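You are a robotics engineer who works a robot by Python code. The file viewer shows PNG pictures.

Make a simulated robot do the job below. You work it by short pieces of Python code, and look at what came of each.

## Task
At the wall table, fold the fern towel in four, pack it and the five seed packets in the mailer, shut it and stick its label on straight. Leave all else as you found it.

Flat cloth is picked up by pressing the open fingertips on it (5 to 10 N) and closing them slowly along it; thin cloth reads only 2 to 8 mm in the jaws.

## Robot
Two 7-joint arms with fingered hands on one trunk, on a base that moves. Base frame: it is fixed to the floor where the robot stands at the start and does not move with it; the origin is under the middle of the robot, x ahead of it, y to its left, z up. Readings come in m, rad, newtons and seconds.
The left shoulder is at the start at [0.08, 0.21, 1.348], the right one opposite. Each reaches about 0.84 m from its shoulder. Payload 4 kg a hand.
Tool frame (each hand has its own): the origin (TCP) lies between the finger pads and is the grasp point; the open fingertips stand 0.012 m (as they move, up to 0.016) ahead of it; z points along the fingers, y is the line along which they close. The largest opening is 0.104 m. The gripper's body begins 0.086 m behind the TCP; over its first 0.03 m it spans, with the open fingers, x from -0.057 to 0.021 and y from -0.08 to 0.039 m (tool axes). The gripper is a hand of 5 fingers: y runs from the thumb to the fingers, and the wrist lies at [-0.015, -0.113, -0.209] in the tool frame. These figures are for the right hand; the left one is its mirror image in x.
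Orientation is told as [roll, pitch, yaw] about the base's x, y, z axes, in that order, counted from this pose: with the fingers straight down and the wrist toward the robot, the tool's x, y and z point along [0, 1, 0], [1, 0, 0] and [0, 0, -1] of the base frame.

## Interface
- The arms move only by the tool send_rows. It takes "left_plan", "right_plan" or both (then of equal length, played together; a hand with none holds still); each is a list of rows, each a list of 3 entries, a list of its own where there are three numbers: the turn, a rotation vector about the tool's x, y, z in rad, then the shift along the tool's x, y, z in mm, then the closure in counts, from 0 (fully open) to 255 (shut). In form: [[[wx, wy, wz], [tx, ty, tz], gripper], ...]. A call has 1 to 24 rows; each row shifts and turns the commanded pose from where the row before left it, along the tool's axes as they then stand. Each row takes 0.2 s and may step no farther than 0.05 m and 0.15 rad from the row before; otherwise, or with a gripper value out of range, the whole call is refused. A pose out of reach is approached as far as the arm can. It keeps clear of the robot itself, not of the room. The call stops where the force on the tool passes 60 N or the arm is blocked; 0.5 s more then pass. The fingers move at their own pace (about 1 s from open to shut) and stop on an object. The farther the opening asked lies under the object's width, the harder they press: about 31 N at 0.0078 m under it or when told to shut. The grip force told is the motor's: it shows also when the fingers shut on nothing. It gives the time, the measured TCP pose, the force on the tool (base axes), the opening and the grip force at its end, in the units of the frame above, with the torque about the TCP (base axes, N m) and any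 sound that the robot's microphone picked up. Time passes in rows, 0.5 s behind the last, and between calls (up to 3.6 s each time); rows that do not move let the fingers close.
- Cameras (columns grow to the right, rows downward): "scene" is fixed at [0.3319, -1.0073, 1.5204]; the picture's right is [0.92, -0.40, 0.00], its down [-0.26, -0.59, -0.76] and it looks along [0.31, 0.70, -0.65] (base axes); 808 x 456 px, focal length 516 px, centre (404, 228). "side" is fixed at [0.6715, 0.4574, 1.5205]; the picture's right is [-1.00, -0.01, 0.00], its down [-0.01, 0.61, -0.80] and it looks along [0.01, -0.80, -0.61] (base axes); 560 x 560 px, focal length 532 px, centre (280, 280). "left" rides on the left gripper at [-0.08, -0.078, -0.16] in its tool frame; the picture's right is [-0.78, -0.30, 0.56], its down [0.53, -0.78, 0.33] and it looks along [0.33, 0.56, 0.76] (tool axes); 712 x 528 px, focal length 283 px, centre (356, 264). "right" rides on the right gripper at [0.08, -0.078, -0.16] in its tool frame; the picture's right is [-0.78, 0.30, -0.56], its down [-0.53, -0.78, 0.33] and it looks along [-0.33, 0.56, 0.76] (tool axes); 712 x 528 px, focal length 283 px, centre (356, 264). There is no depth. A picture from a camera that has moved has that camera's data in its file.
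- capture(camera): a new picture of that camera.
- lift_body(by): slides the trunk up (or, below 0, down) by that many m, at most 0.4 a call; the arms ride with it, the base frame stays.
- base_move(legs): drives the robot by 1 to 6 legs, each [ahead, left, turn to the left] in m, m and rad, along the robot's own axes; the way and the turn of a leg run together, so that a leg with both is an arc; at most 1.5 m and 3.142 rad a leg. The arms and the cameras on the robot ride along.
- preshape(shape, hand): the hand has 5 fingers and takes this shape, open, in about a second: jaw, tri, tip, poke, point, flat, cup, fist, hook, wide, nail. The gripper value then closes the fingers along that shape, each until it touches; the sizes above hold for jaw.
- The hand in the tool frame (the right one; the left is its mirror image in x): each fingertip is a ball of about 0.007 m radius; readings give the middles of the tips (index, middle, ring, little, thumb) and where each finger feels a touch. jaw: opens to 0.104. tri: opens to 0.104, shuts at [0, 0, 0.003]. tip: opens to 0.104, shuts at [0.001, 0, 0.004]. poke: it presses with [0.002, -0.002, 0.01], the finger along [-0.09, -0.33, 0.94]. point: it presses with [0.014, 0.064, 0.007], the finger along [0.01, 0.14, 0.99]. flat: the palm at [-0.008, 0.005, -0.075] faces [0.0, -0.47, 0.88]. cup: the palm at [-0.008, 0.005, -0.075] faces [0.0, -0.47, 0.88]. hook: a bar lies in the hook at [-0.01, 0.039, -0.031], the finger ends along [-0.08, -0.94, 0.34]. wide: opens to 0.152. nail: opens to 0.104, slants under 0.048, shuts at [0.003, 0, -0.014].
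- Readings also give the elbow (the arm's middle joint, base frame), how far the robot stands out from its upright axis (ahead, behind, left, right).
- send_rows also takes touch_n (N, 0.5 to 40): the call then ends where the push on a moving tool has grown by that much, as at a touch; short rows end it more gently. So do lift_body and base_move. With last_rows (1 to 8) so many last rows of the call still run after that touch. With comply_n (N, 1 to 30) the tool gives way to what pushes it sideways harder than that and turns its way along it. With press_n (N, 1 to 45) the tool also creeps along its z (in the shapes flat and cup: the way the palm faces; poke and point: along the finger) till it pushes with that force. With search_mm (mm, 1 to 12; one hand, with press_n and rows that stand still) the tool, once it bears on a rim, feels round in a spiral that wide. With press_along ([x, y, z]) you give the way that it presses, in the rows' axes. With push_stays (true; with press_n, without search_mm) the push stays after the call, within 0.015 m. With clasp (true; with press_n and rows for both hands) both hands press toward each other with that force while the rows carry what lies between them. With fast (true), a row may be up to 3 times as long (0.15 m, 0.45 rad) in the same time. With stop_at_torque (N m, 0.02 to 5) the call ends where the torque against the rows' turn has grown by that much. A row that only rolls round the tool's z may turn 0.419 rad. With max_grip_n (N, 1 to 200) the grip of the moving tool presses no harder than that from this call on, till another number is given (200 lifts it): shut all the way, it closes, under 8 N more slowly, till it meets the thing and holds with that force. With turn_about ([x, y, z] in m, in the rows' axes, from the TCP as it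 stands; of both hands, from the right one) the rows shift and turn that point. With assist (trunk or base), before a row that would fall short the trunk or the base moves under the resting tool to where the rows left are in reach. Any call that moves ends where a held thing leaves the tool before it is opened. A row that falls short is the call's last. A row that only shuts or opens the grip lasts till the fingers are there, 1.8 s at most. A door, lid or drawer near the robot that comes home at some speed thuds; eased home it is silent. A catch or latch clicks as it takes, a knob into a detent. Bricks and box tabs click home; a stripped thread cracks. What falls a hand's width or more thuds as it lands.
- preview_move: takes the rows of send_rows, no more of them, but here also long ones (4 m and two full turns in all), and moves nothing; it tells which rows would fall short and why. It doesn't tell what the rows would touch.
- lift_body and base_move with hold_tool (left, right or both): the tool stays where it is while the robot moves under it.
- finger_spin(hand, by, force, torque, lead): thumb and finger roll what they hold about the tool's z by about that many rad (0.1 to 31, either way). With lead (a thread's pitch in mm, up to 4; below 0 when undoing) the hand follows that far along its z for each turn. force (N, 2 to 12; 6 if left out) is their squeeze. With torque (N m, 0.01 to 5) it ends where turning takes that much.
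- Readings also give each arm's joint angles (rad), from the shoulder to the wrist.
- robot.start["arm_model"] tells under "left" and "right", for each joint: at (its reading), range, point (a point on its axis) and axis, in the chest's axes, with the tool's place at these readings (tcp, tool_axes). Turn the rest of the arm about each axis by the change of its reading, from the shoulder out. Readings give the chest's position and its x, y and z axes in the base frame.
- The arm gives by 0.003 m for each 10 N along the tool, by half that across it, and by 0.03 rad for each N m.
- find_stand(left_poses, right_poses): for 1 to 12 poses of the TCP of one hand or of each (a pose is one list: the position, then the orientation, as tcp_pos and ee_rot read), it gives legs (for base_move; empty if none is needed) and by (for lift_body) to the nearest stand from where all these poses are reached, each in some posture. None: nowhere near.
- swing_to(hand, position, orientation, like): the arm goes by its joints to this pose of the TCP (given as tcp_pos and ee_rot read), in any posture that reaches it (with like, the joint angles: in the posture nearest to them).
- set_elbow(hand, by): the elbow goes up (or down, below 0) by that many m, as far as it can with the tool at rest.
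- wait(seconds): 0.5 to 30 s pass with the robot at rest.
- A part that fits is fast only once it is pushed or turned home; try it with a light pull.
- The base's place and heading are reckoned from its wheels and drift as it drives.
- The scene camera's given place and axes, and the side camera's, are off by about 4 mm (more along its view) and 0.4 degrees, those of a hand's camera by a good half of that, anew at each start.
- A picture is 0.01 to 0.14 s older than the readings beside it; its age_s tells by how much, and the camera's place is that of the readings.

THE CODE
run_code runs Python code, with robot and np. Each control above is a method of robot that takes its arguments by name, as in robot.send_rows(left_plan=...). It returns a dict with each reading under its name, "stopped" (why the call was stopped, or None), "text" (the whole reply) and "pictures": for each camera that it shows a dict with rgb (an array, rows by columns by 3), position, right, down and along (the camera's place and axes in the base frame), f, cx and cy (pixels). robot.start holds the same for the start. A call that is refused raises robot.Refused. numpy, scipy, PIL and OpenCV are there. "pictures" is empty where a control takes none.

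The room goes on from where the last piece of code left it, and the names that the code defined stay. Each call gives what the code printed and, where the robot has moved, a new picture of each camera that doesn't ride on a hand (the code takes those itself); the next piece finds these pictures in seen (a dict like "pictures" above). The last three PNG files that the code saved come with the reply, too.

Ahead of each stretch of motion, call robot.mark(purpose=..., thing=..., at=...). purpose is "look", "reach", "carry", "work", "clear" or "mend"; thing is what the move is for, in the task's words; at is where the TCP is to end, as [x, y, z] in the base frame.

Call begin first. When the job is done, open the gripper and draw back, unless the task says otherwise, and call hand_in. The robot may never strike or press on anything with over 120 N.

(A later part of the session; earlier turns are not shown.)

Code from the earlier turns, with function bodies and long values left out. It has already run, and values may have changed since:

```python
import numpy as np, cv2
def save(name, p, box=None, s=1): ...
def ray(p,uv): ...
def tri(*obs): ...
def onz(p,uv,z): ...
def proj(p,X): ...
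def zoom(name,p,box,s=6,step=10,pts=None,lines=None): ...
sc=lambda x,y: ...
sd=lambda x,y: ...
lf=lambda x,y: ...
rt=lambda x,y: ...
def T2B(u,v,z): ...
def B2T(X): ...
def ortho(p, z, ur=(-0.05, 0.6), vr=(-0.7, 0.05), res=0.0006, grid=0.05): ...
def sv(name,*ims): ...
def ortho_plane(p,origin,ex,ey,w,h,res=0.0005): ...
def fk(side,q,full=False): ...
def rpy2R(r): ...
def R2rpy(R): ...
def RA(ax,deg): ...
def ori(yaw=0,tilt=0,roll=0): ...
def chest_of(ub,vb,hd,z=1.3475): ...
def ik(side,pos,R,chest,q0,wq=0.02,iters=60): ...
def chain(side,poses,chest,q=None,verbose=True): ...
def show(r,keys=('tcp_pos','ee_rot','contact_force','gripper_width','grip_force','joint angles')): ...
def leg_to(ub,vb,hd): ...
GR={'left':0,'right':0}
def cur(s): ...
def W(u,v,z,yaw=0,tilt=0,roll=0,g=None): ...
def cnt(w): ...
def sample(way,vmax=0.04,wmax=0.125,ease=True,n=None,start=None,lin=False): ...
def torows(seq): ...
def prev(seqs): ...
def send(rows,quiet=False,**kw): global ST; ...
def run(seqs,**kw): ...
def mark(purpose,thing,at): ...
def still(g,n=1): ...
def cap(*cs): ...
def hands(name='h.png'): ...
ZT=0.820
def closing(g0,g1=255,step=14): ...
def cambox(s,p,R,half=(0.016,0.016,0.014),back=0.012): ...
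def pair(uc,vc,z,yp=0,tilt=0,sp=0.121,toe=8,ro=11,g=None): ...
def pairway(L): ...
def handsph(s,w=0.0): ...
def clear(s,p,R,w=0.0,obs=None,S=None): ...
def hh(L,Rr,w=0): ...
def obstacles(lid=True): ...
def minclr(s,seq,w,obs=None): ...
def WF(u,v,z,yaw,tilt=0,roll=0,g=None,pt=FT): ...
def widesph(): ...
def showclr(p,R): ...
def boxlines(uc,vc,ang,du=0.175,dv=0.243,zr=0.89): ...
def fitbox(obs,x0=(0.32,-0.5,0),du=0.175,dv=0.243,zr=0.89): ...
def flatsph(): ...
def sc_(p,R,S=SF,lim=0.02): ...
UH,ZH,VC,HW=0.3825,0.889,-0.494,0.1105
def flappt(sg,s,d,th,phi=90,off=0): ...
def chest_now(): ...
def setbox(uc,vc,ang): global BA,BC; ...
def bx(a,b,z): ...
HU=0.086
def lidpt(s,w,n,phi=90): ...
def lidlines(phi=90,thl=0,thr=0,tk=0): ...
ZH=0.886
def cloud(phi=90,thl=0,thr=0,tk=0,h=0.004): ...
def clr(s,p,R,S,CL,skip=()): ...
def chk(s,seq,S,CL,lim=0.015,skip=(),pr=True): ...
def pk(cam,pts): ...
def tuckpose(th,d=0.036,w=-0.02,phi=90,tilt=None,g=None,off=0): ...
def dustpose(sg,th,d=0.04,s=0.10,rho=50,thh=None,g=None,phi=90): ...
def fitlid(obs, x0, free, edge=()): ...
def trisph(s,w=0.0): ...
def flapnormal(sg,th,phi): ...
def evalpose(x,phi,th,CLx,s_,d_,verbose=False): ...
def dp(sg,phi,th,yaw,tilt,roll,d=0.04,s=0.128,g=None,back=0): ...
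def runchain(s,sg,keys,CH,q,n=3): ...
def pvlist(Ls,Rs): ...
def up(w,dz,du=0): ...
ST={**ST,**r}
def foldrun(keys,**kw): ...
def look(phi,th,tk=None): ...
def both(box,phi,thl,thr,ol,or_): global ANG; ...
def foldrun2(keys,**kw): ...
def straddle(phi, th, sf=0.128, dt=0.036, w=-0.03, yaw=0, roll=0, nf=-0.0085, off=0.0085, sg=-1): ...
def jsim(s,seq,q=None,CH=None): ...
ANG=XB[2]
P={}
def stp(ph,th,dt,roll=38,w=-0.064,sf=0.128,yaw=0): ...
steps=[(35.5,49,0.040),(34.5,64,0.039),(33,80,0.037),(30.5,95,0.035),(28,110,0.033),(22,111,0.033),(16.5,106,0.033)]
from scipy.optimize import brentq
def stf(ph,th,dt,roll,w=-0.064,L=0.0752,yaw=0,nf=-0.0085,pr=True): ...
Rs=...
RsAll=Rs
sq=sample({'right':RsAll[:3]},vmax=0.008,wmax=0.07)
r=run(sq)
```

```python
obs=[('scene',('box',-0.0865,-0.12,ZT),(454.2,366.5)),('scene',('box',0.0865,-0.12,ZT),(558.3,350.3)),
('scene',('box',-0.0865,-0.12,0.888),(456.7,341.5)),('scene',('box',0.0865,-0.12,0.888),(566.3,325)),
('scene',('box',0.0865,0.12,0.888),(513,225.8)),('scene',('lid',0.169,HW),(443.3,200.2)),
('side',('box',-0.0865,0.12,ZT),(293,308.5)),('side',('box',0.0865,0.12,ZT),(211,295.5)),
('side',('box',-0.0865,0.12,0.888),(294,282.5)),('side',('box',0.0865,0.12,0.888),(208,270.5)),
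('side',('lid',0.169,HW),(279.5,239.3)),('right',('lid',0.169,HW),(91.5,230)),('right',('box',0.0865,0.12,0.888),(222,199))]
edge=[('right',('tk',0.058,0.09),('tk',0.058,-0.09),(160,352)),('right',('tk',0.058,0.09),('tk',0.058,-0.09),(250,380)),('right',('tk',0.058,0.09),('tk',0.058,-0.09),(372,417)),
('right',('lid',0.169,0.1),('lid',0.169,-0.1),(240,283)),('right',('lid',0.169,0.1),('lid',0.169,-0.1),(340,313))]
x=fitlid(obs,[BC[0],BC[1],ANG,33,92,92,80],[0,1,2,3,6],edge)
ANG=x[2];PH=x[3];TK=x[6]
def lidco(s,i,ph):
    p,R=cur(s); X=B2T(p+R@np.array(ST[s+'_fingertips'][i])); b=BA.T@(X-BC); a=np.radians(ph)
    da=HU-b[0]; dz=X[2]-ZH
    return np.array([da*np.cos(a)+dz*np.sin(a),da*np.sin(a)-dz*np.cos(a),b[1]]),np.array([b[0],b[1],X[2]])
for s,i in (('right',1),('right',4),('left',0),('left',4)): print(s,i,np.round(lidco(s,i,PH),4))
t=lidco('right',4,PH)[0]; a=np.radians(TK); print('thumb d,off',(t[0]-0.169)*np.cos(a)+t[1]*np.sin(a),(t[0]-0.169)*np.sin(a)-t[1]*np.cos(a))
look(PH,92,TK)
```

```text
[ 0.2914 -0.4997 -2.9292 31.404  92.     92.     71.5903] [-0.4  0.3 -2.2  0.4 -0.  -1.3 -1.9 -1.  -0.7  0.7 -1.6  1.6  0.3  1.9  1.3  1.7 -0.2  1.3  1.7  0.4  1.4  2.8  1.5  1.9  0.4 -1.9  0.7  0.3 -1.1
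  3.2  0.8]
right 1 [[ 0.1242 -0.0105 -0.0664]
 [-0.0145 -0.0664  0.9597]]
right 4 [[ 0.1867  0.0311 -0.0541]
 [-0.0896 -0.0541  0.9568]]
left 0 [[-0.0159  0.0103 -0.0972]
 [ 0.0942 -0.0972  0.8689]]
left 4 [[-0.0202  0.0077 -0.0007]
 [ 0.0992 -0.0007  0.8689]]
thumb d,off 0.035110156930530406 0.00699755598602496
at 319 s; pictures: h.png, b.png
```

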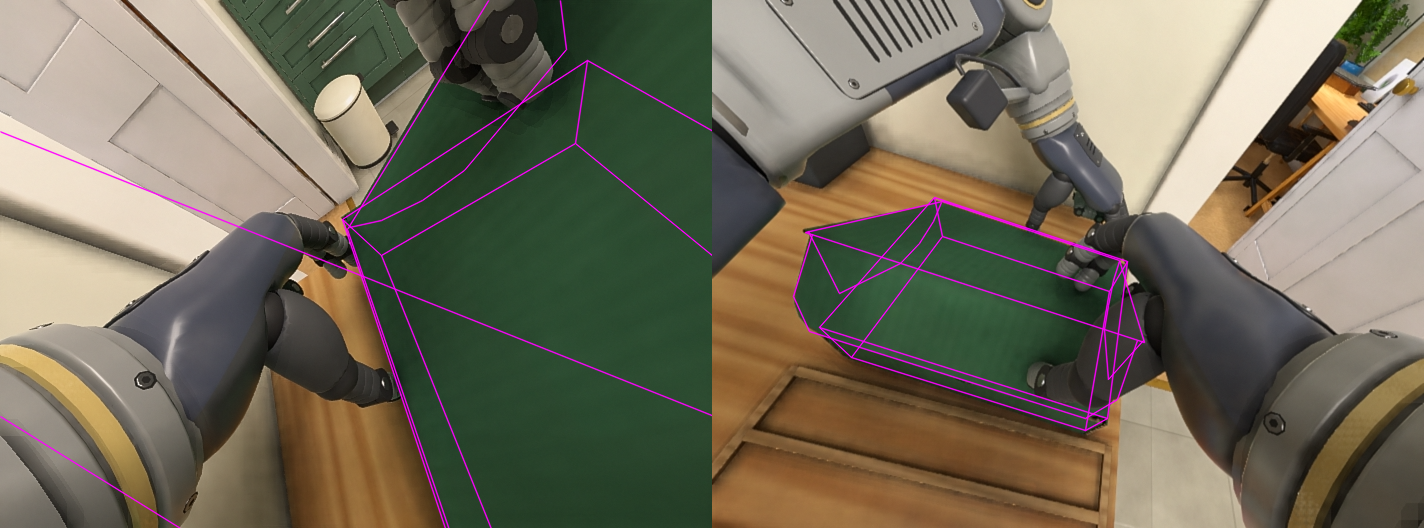

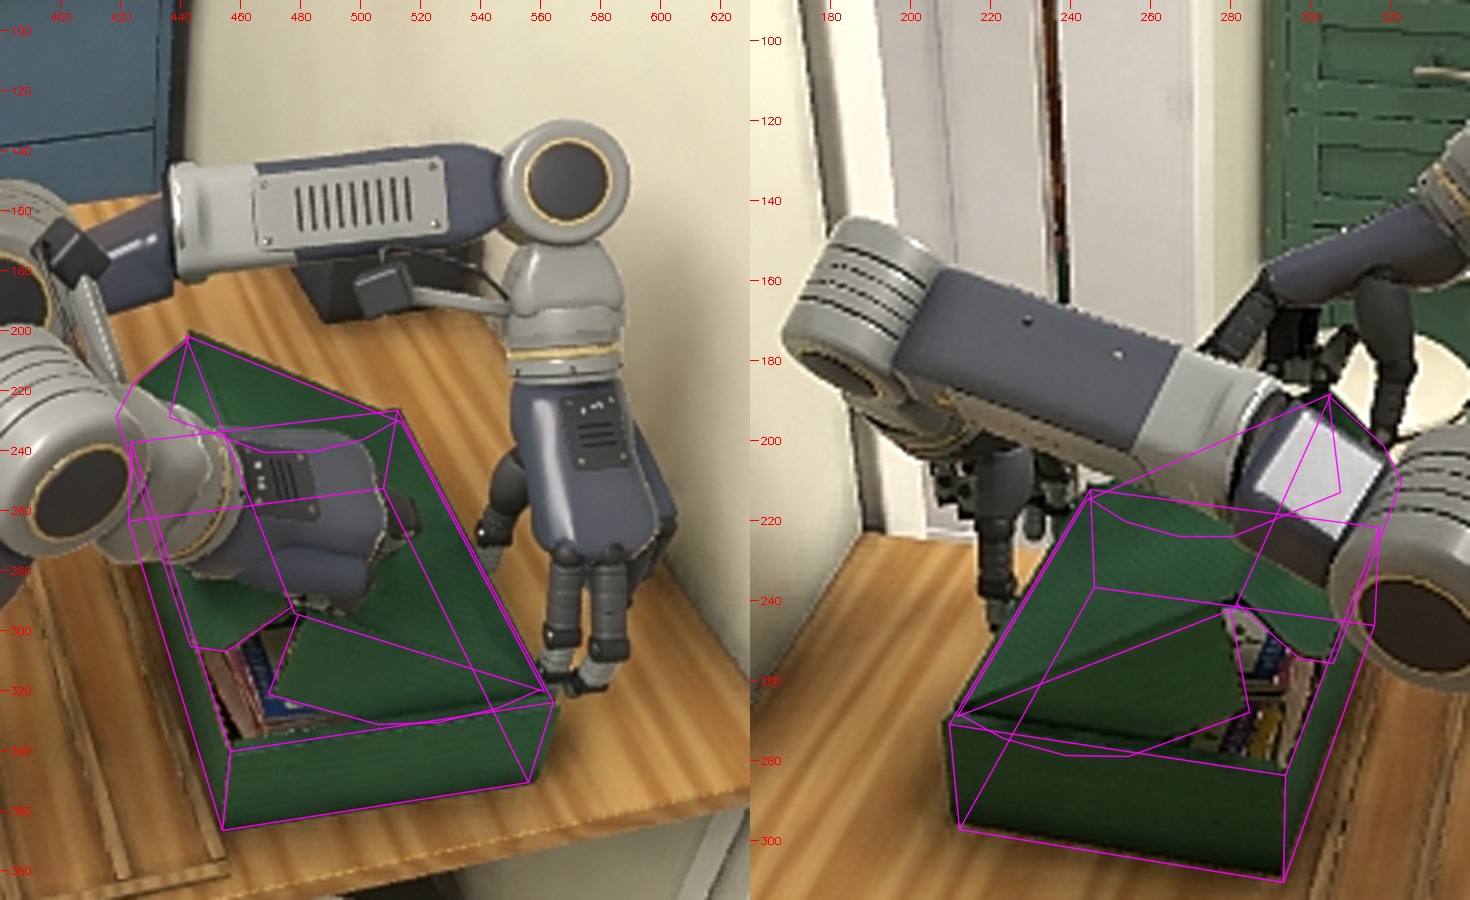

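```python
ANG=-4.5; setbox(0.2945,-0.500,ANG); A1=stf(31,84,0.034,22)
ANG=-5.7; setbox(0.298,-0.500,ANG); A2=stf(30,97,0.033,18)
setbox(0.299,-0.500,ANG); A3=stf(28.5,111,0.032,15)
setbox(0.2975,-0.500,ANG)
sq=sample({'right':[A1,A2,A3]},vmax=0.007,wmax=0.06)
t_=prev(sq); assert t_.startswith('every row')
mark('work','mailer tuck flap',A3[0])
r=run(sq)
print(r.get('right_touch'),r.get('left_touch'),r['right_fingertips'],r['left_fingertips'])
look(28.5,92,110)
```

```text
31 84 [ 0.241 -0.553  0.957] tilt 6 sf 0.118 {'lid': (-0.001, 5), 'dr': (0.008, 17), 'tuck': (0.0, 20)}
30 97 [ 0.248 -0.552  0.951] tilt 7 sf 0.111 {'lid': (-0.001, 5), 'dr': (0.011, 17), 'tuck': (0.0, 20)}
28.5 111 [ 0.255 -0.552  0.944] tilt 7 sf 0.103 {'lid': (-0.001, 5), 'tuck': (0.0, 20)}
preview 6 rows: every row is in reach
t 320.2 stopped None
left T [ 0.3915 -0.5545  0.8718] rot [-0.068, -0.004, -1.761] F [1.7, -0.9, -0.3] w 0.0746 g 3.9 q [-0.428, 0.869, 0.337, 0.871, 0.386, -1.583, -1.253]
right T [ 0.2531 -0.5515  0.9449] rot [0.258, -0.125, -0.278] F [-4.5, 1.7, 4.4] w 0.0615 g 0.0 q [-1.41, 0.028, 0.991, 2.211, -0.12, -1.421, 0.457]
[None, [-0.0127, 0.0366, 0.012], None, None, [0.0003, -0.035, 0.0049]] [[-0.0155, 0.0451, -0.0118], None, None, None, [-0.0089, -0.0422, -0.0135]] [[0.0082, 0.0366, 0.0036], [-0.0072, 0.0385, 0.0044], [-0.0245, -0.0066, -0.0567], [-0.0364, -0.009, -0.0615], [0.0002, -0.0405, 0.0032]] [[-0.0066, 0.0436, 0.0046], [0.0082, 0.0415, 0.0048], [0.0248, -0.007, -0.0578], [0.0363, -0.0079, -0.0634], [-0.0008, -0.0362, 0.0043]]
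at 320 s; pictures: scene, side, h.png, b.png
```

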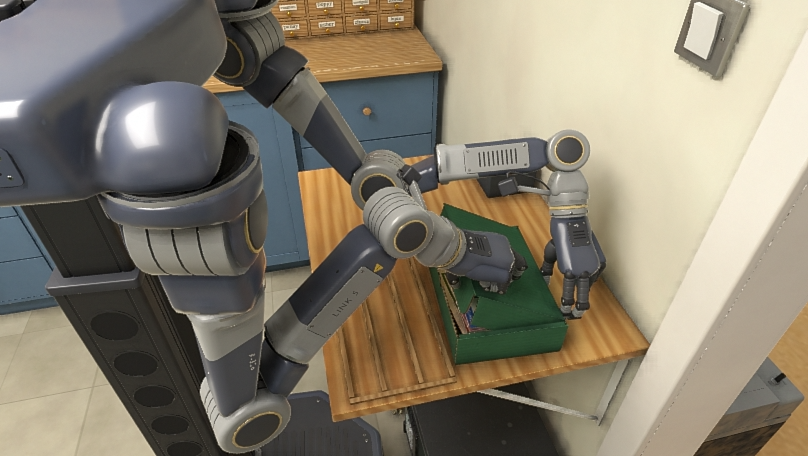

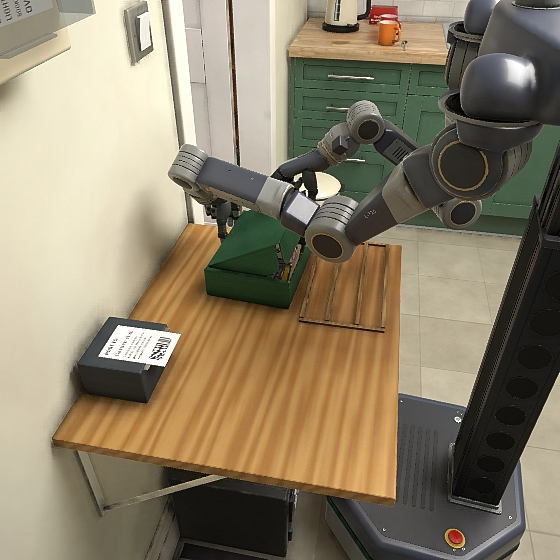

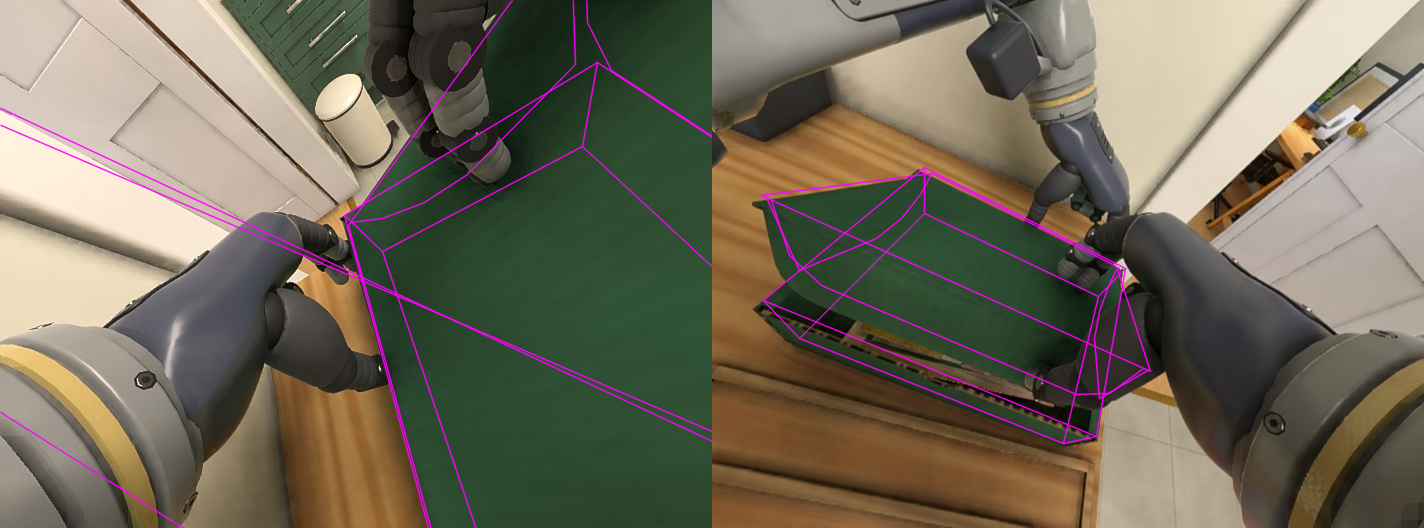

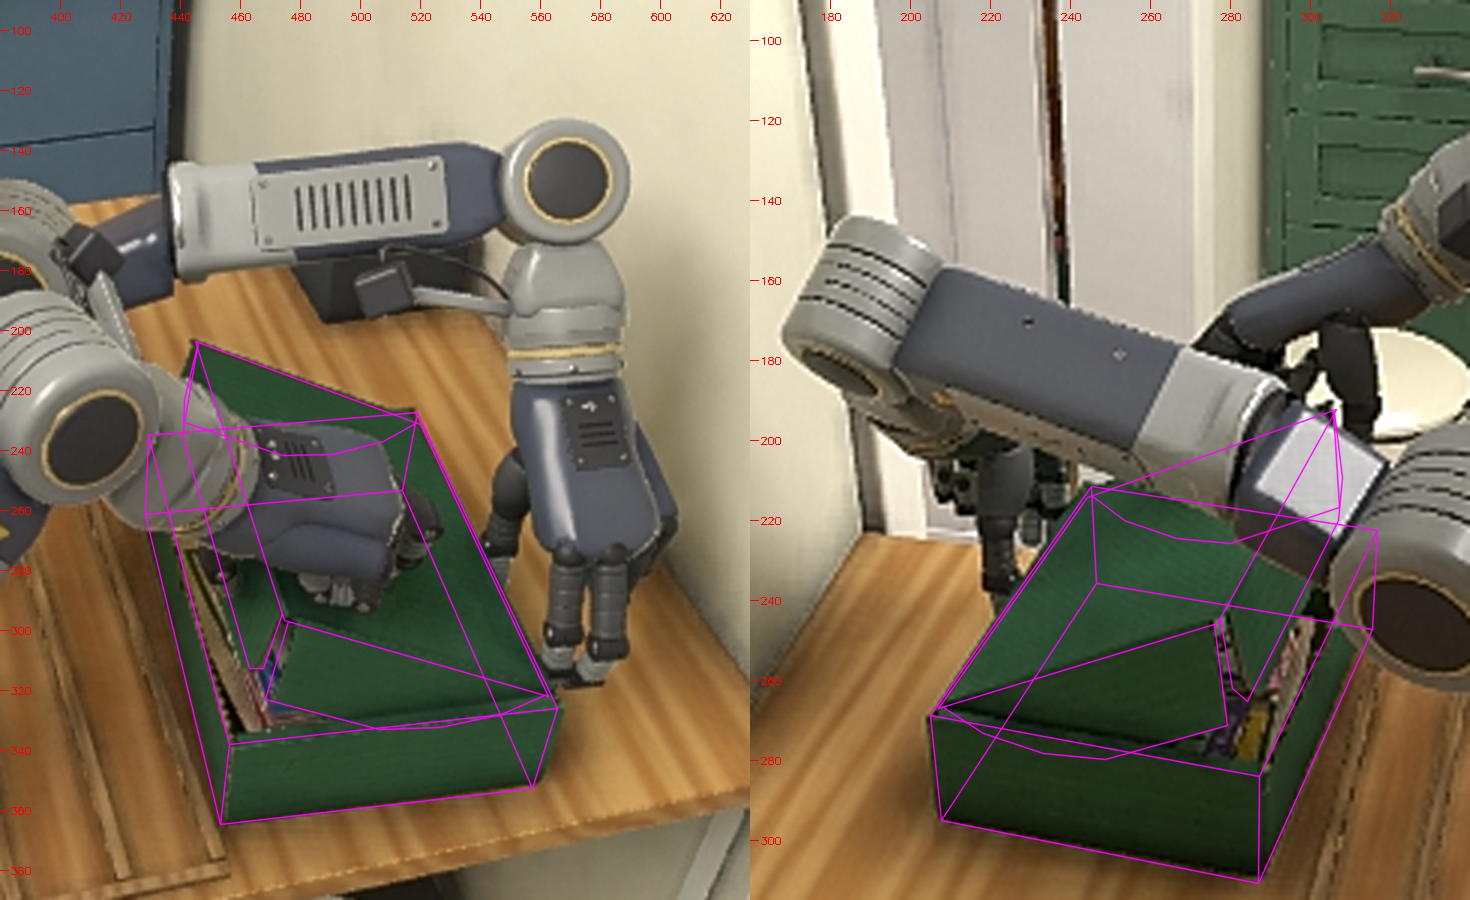

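```python
zoom('z1.png',P['scene'],(415,185,585,380),6,step=10)
zoom('z2.png',P['side'],(195,175,335,320),7,step=10)
zoom('z3.png',P['right'],(20,160,420,460),3,step=20)
```

```text
at 320 s; pictures: z1.png, z2.png, z3.png
```

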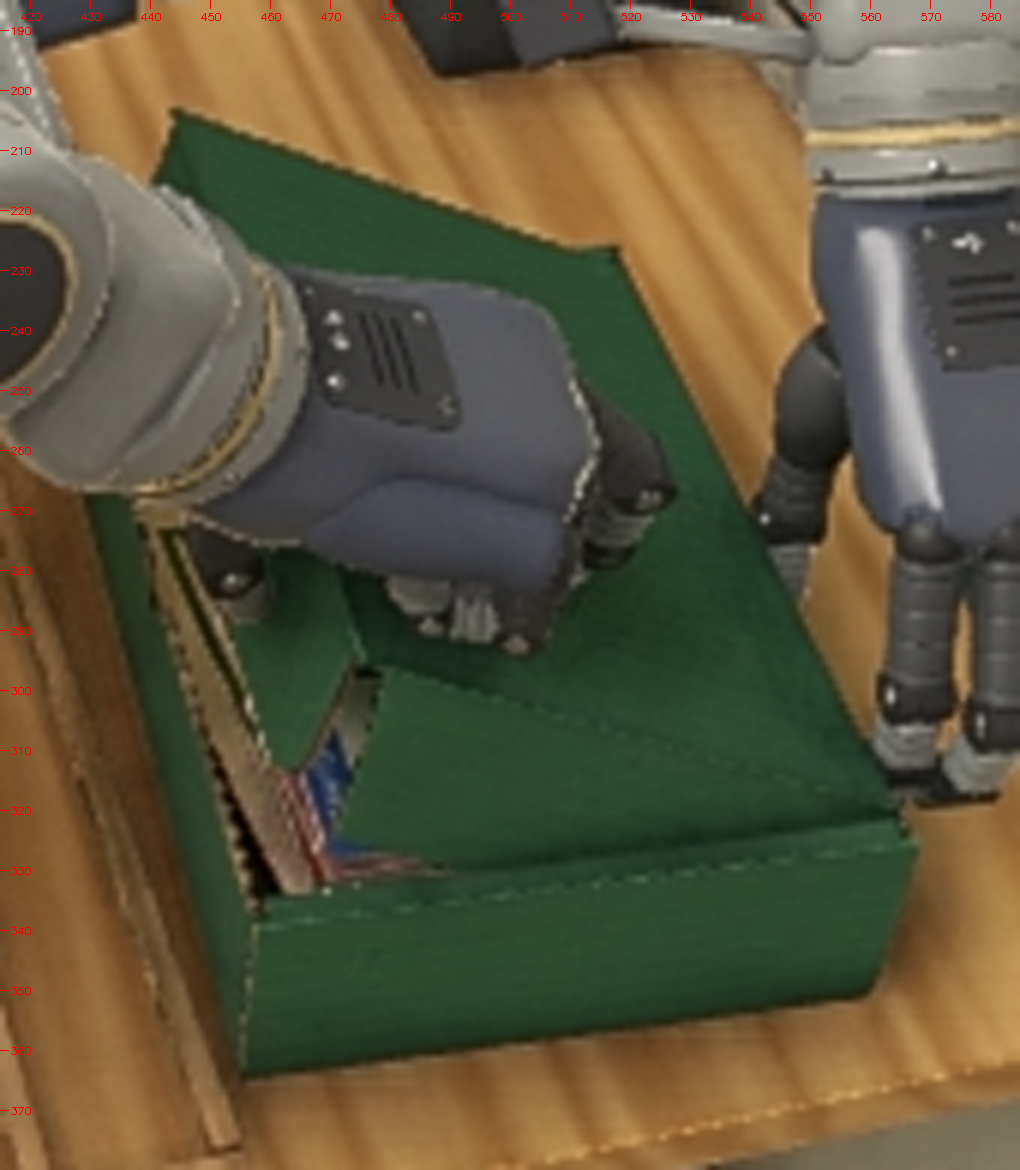

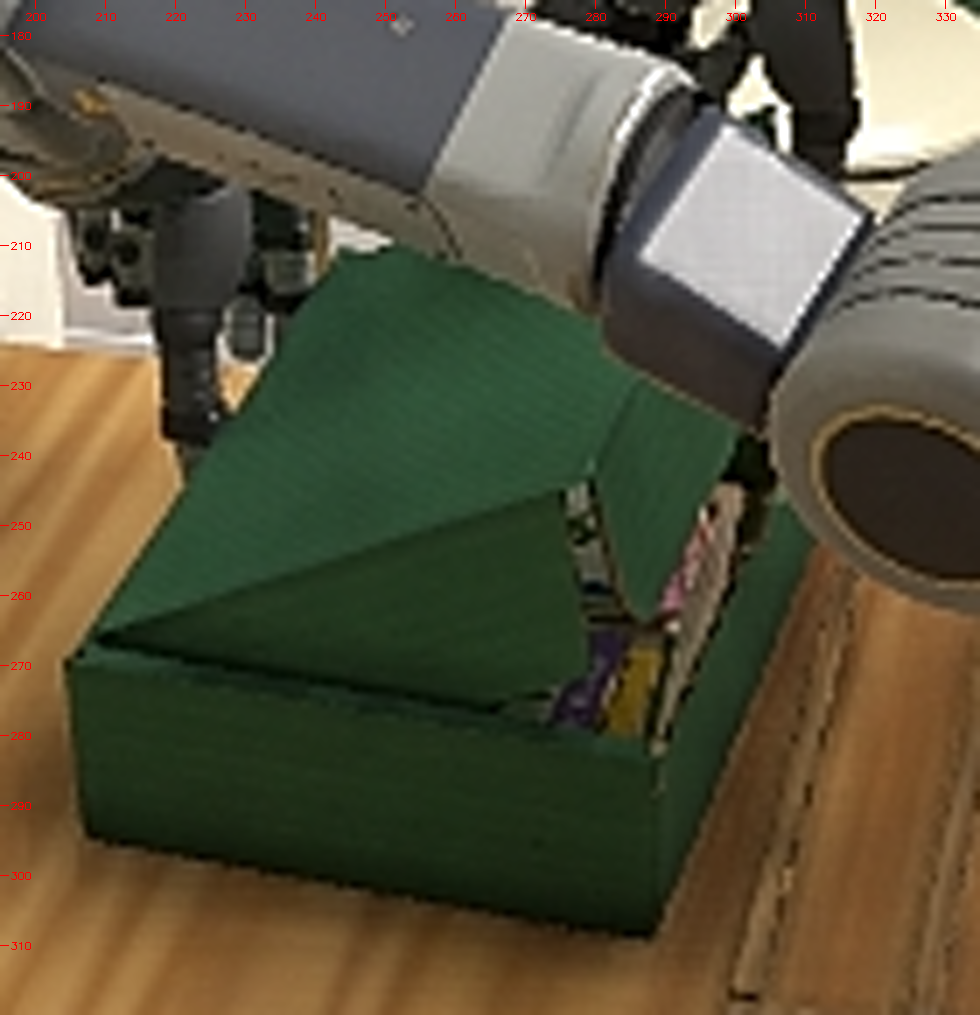

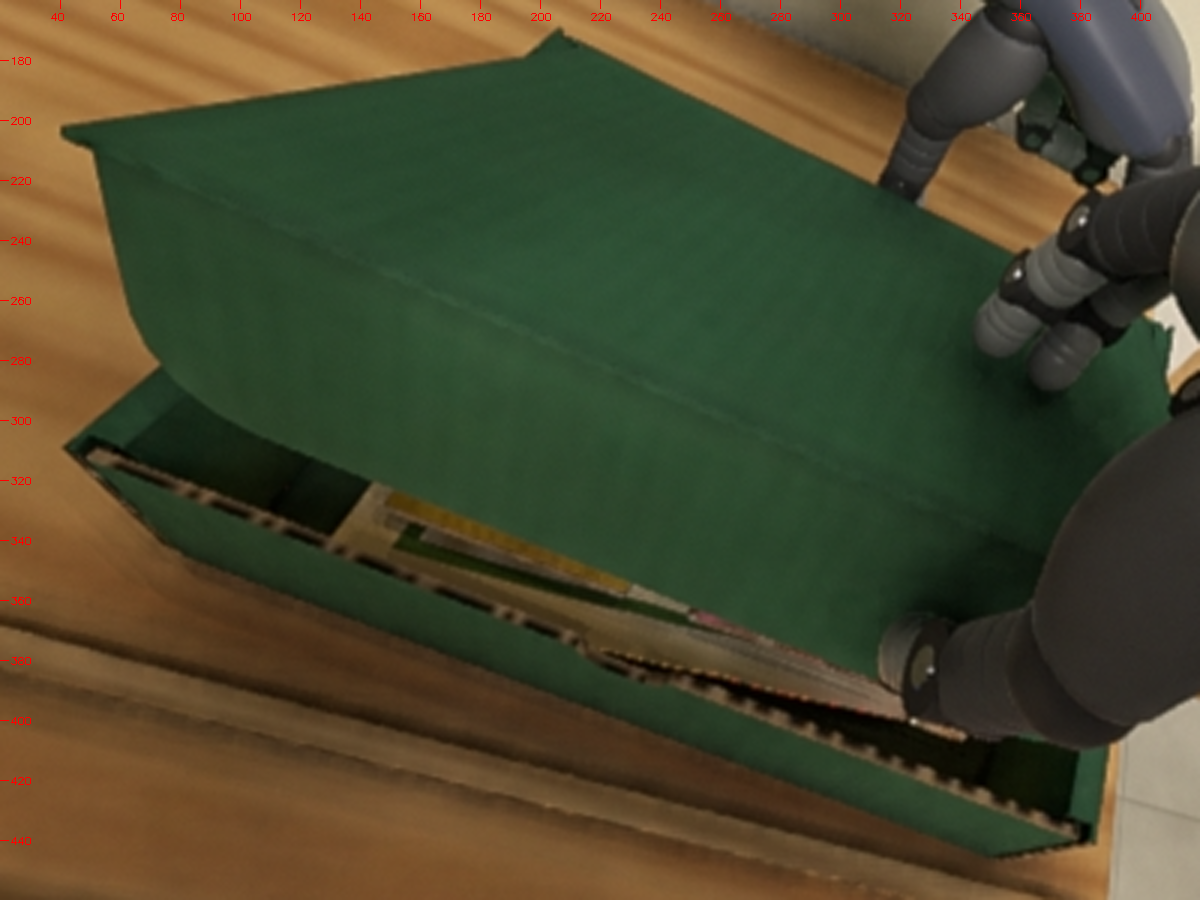

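```python
obs=[('scene',('box',-0.0865,-0.12,ZT),(455.3,364.7)),('scene',('box',0.0865,-0.12,ZT),(560,350.7)),
('scene',('box',-0.0865,-0.12,0.888),(457.5,339.5)),('scene',('box',0.0865,-0.12,0.888),(568,325.5)),
('scene',('box',0.0865,0.12,0.888),(517.5,225.8)),('scene',('lid',0.169,HW),(444,203)),
('side',('box',-0.0865,0.12,ZT),(288.5,309)),('side',('box',0.0865,0.12,ZT),(207.2,294.3)),
('side',('box',-0.0865,0.12,0.888),(289.3,283)),('side',('box',0.0865,0.12,0.888),(204.2,269.5)),
('side',('lid',0.169,HW),(277.5,244.3)),('right',('lid',0.169,HW),(40.5,203)),('right',('box',0.0865,0.12,0.888),(206,170)),
('right',('box',-0.0865,0.12,0.888),(41,309)),('right',('box',-0.0865,-0.12,0.888),(385,441)),('right',('box',-0.0865,-0.12,ZT),(350,445.5))]
edge=[('right',('tk',0.058,0.09),('tk',0.058,-0.09),(120,310.5)),('right',('tk',0.058,0.09),('tk',0.058,-0.09),(230,355)),('right',('tk',0.058,0.09),('tk',0.058,-0.09),(310,386)),
('right',('lid',0.169,0.1),('lid',0.169,-0.1),(160,256)),('right',('lid',0.169,0.1),('lid',0.169,-0.1),(320,323)),
('scene',('tk',0.058,0.09),('tk',0.058,-0.09),(456,298)),('side',('tk',0.058,0.09),('tk',0.058,-0.09),(295,248))]
x=fitlid(obs,[BC[0],BC[1],ANG,28,92,92,105],[0,1,2,3,6],edge)
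ANG=x[2];PH=x[3];TK=x[6]
for s,i in (('right',1),('right',4),('left',0),('left',4)): print(s,i,np.round(lidco(s,i,PH),4))
t=lidco('right',4,PH)[0]; a=np.radians(TK); print('thumb d,off',(t[0]-0.169)*np.cos(a)+t[1]*np.sin(a),(t[0]-0.169)*np.sin(a)-t[1]*np.cos(a))
print('tip r',np.hypot(0.169+0.058*np.cos(a),0.058*np.sin(a)))
def boxco(X): b=BA.T@(B2T(X)-BC); return np.round(b,4)
for z in (0.84,0.85,0.86,0.87,0.88):
    print(z,'edge R',boxco(onz(P['right'],(342,405),z)),boxco(onz(P['right'],(222,377),z)),'scene',boxco(onz(P['scene'],(462,333),z)),boxco(onz(P['scene'],(450,305),z)))
zoom('z1.png',P['scene'],(430,255,490,345),12,step=10)
zoom('z2.png',P['side'],(265,230,320,295),16,step=10)
zoom('z3.png',P['right'],(110,300,370,440),5,step=20)
```

```text
[  0.2944  -0.4991  -4.6281  28.3812  92.      92.     103.006 ] [-2.3  0.4 -3.8  0.9 -1.8 -0.9 -3.5 -0.5 -1.6  1.  -1.8  1.4  1.3  1.9  2.5  1.9  0.8  1.3  2.8  0.4  2.2  1.8 -0.7 -0.2  0.5 -1.1  3.3 -1.1 -0.2
 -3.1  1.4 -0.6  0.1  1.1  0.6  1.4 -0.2 -2.8 -2.8]
right 1 [[ 0.1013 -0.0108 -0.0619]
 [ 0.002  -0.0619  0.9437]]
right 4 [[ 0.1673  0.0326 -0.0539]
 [-0.0767 -0.0539  0.9368]]
left 0 [[-0.0188  0.0105 -0.0914]
 [ 0.0976 -0.0914  0.8678]]
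left 4 [[-0.0191  0.0108 -0.0114]
 [ 0.0976 -0.0114  0.8674]]
thumb d,off 0.03215506229280301 0.005672626205070055
tip r 0.16587056840779416
0.84 edge R [-0.0631 -0.0959  0.84  ] [-0.0766  0.0097  0.84  ] scene [-0.0622 -0.0748  0.84  ] [-0.0685 -0.0124  0.84  ]
0.85 edge R [-0.0658 -0.093   0.85  ] [-0.0788  0.0087  0.85  ] scene [-0.0648 -0.0824  0.85  ] [-0.071  -0.0209  0.85  ]
0.86 edge R [-0.0685 -0.09    0.86  ] [-0.081   0.0076  0.86  ] scene [-0.0674 -0.09    0.86  ] [-0.0735 -0.0294  0.86  ]
0.87 edge R [-0.0712 -0.0871  0.87  ] [-0.0833  0.0066  0.87  ] scene [-0.07   -0.0976  0.87  ] [-0.076  -0.0379  0.87  ]
0.88 edge R [-0.074  -0.0842  0.88  ] [-0.0855  0.0056  0.88  ] scene [-0.0725 -0.1052  0.88  ] [-0.0785 -0.0464  0.88  ]
at 320 s; pictures: z1.png, z2.png, z3.png
```

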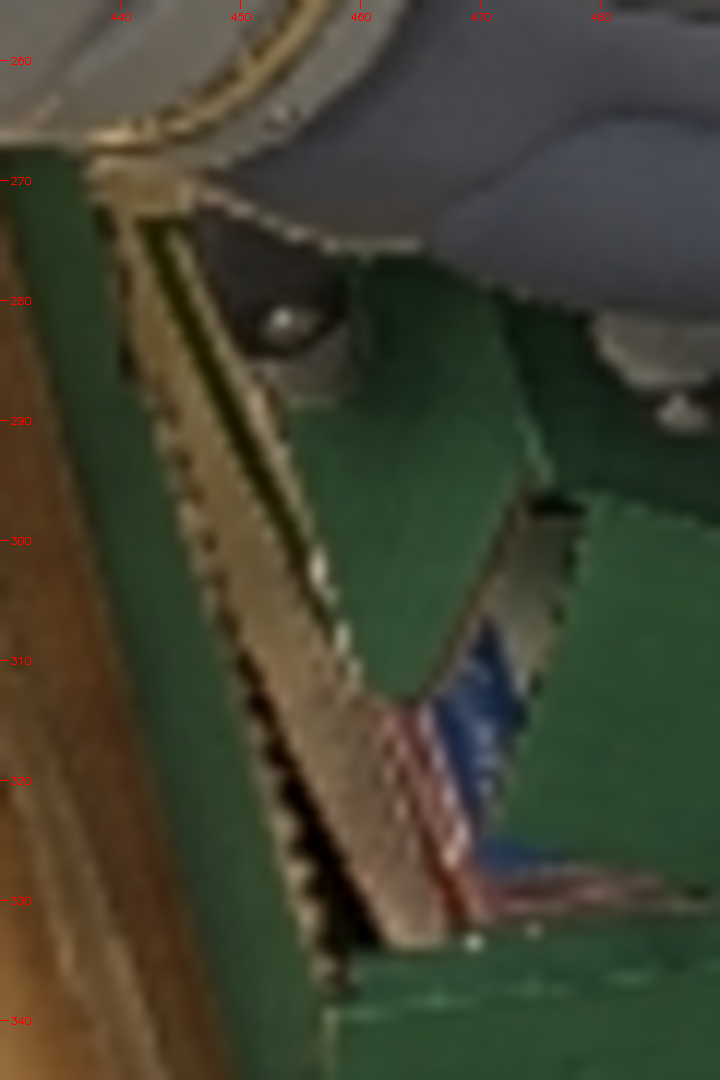

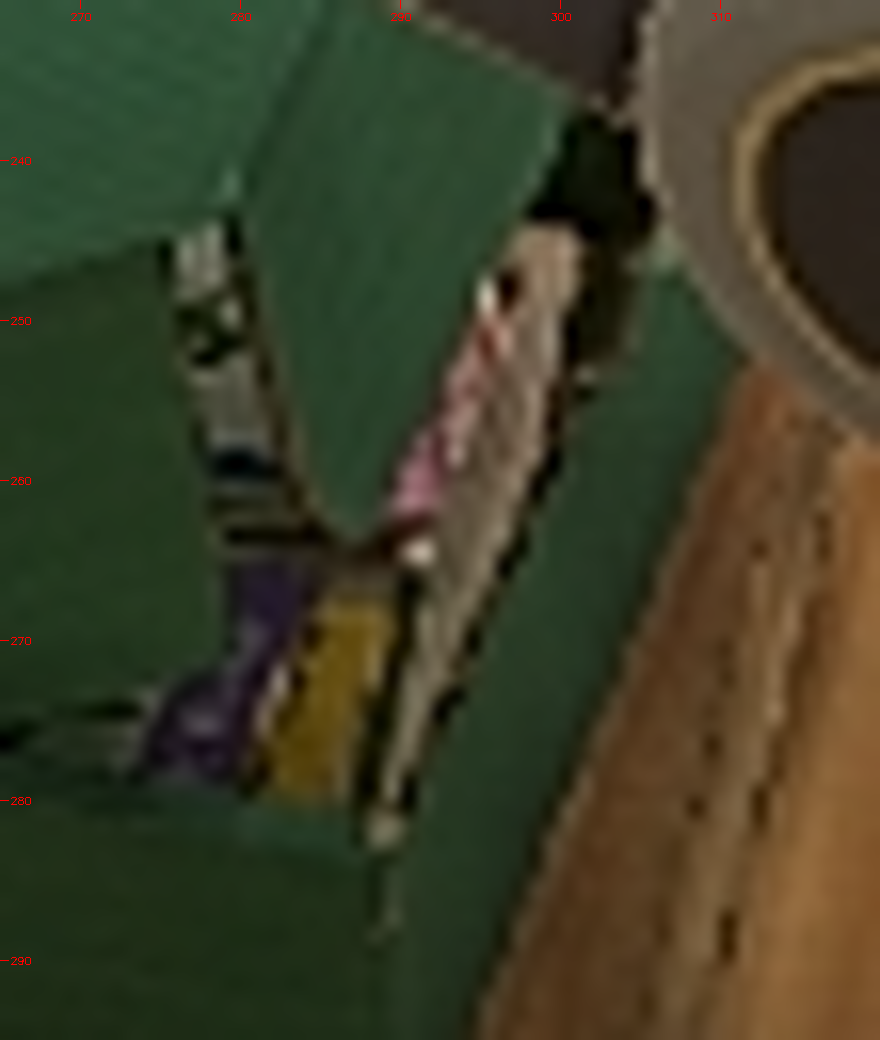

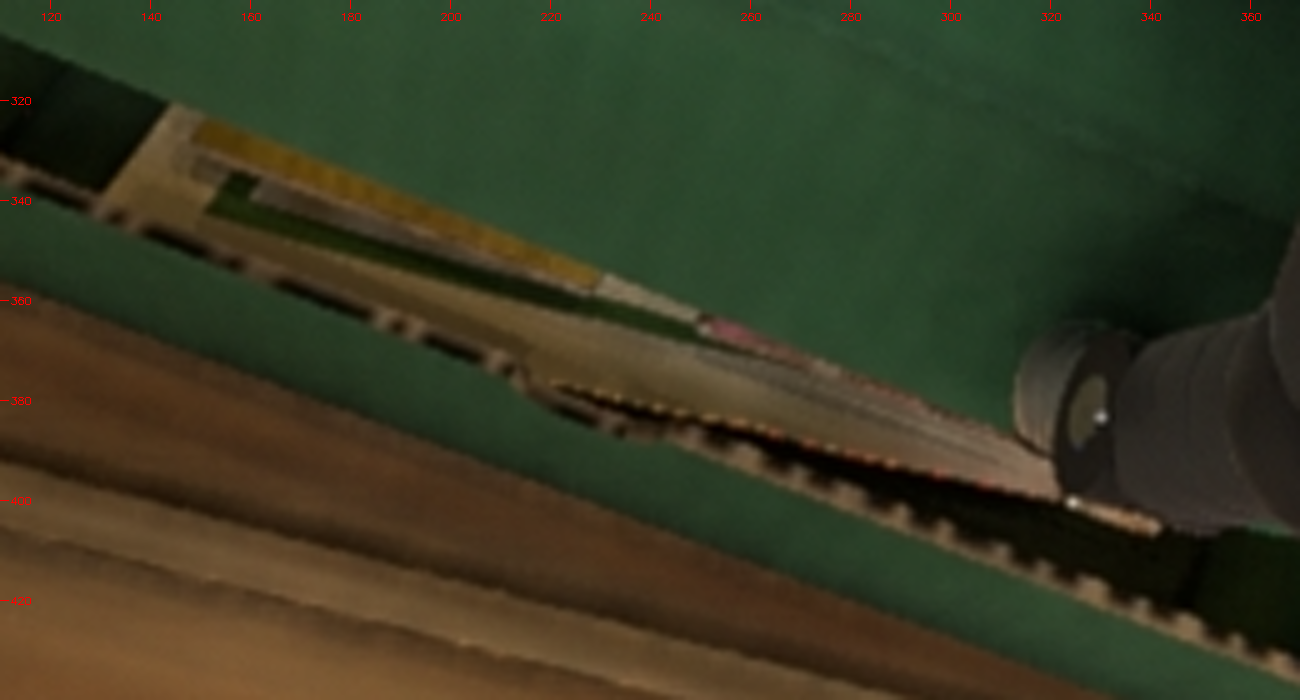

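```python
B0=stf(PH,TK,0.032,15,w=-0.062)
pc,Rc=cur('right')
def rel(w): return (pc+(w[0]-B0[0]),w[1]@B0[1].T@Rc,GR['right'])
As=[rel(stf(26.5,107,0.032,15,w=-0.062)),rel(stf(22,107.5,0.032,14,w=-0.062)),rel(stf(16.5,106.5,0.032,13,w=-0.062))]
sq=sample({'right':As},vmax=0.005,wmax=0.05)
t_=prev(sq); assert t_.startswith('every row')
mark('work','mailer lid',As[-1][0])
r=run(sq,touch_n=8)
print(r.get('right_touch'),r.get('left_touch'),r['right_fingertips'],r['left_fingertips'])
look(16.5,92,104)
zoom('z3.png',P['right'],(0,130,440,460),3,step=20)
```

```text
28.381153569996417 103.00604133815686 [ 0.248 -0.55   0.946] tilt 8 sf 0.107 {'lid': (-0.001, 5), 'tuck': (0.0, 20)}
26.5 107 [ 0.248 -0.55   0.94 ] tilt 10 sf 0.105 {'lid': (-0.001, 5), 'tuck': (0.0, 20)}
22 107.5 [ 0.244 -0.549  0.93 ] tilt 14 sf 0.105 {'lid': (-0.001, 5), 'tuck': (0.0, 20)}
16.5 106.5 [ 0.24  -0.549  0.917] tilt 19 sf 0.105 {'lid': (-0.0, 5), 'tuck': (0.0, 20), 'front': (0.006, 20)}
preview 8 rows: every row is in reach
t 322.3 stopped None
left T [ 0.3914 -0.5531  0.8729] rot [-0.068, -0.002, -1.761] F [2.8, -0.8, 0.6] w 0.0803 g 0.4 q [-0.426, 0.869, 0.337, 0.869, 0.384, -1.583, -1.255]
right T [ 0.2497 -0.5513  0.9163] rot [0.227, -0.335, -0.276] F [-3.6, 2.2, 4.0] w 0.059 g 0.1 q [-1.473, -0.379, 0.717, 2.19, -0.374, -1.089, 0.981]
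[None, [-0.0126, 0.038, 0.012], None, None, [0.0005, -0.0309, 0.0039]] [[-0.015, 0.0472, -0.0116], None, None, None, [-0.0057, -0.0466, 0.0034]] [[0.0082, 0.0366, 0.0036], [-0.0072, 0.0385, 0.0044], [-0.0245, -0.0066, -0.0567], [-0.0364, -0.009, -0.0615], [-0.0003, -0.0363, 0.003]] [[-0.0074, 0.0447, 0.0044], [0.0086, 0.0466, 0.0039], [0.025, -0.0056, -0.0576], [0.036, -0.0085, -0.0636], [0.0016, -0.0454, 0.0034]]
at 322 s; pictures: scene, side, h.png, b.png, z3.png
```

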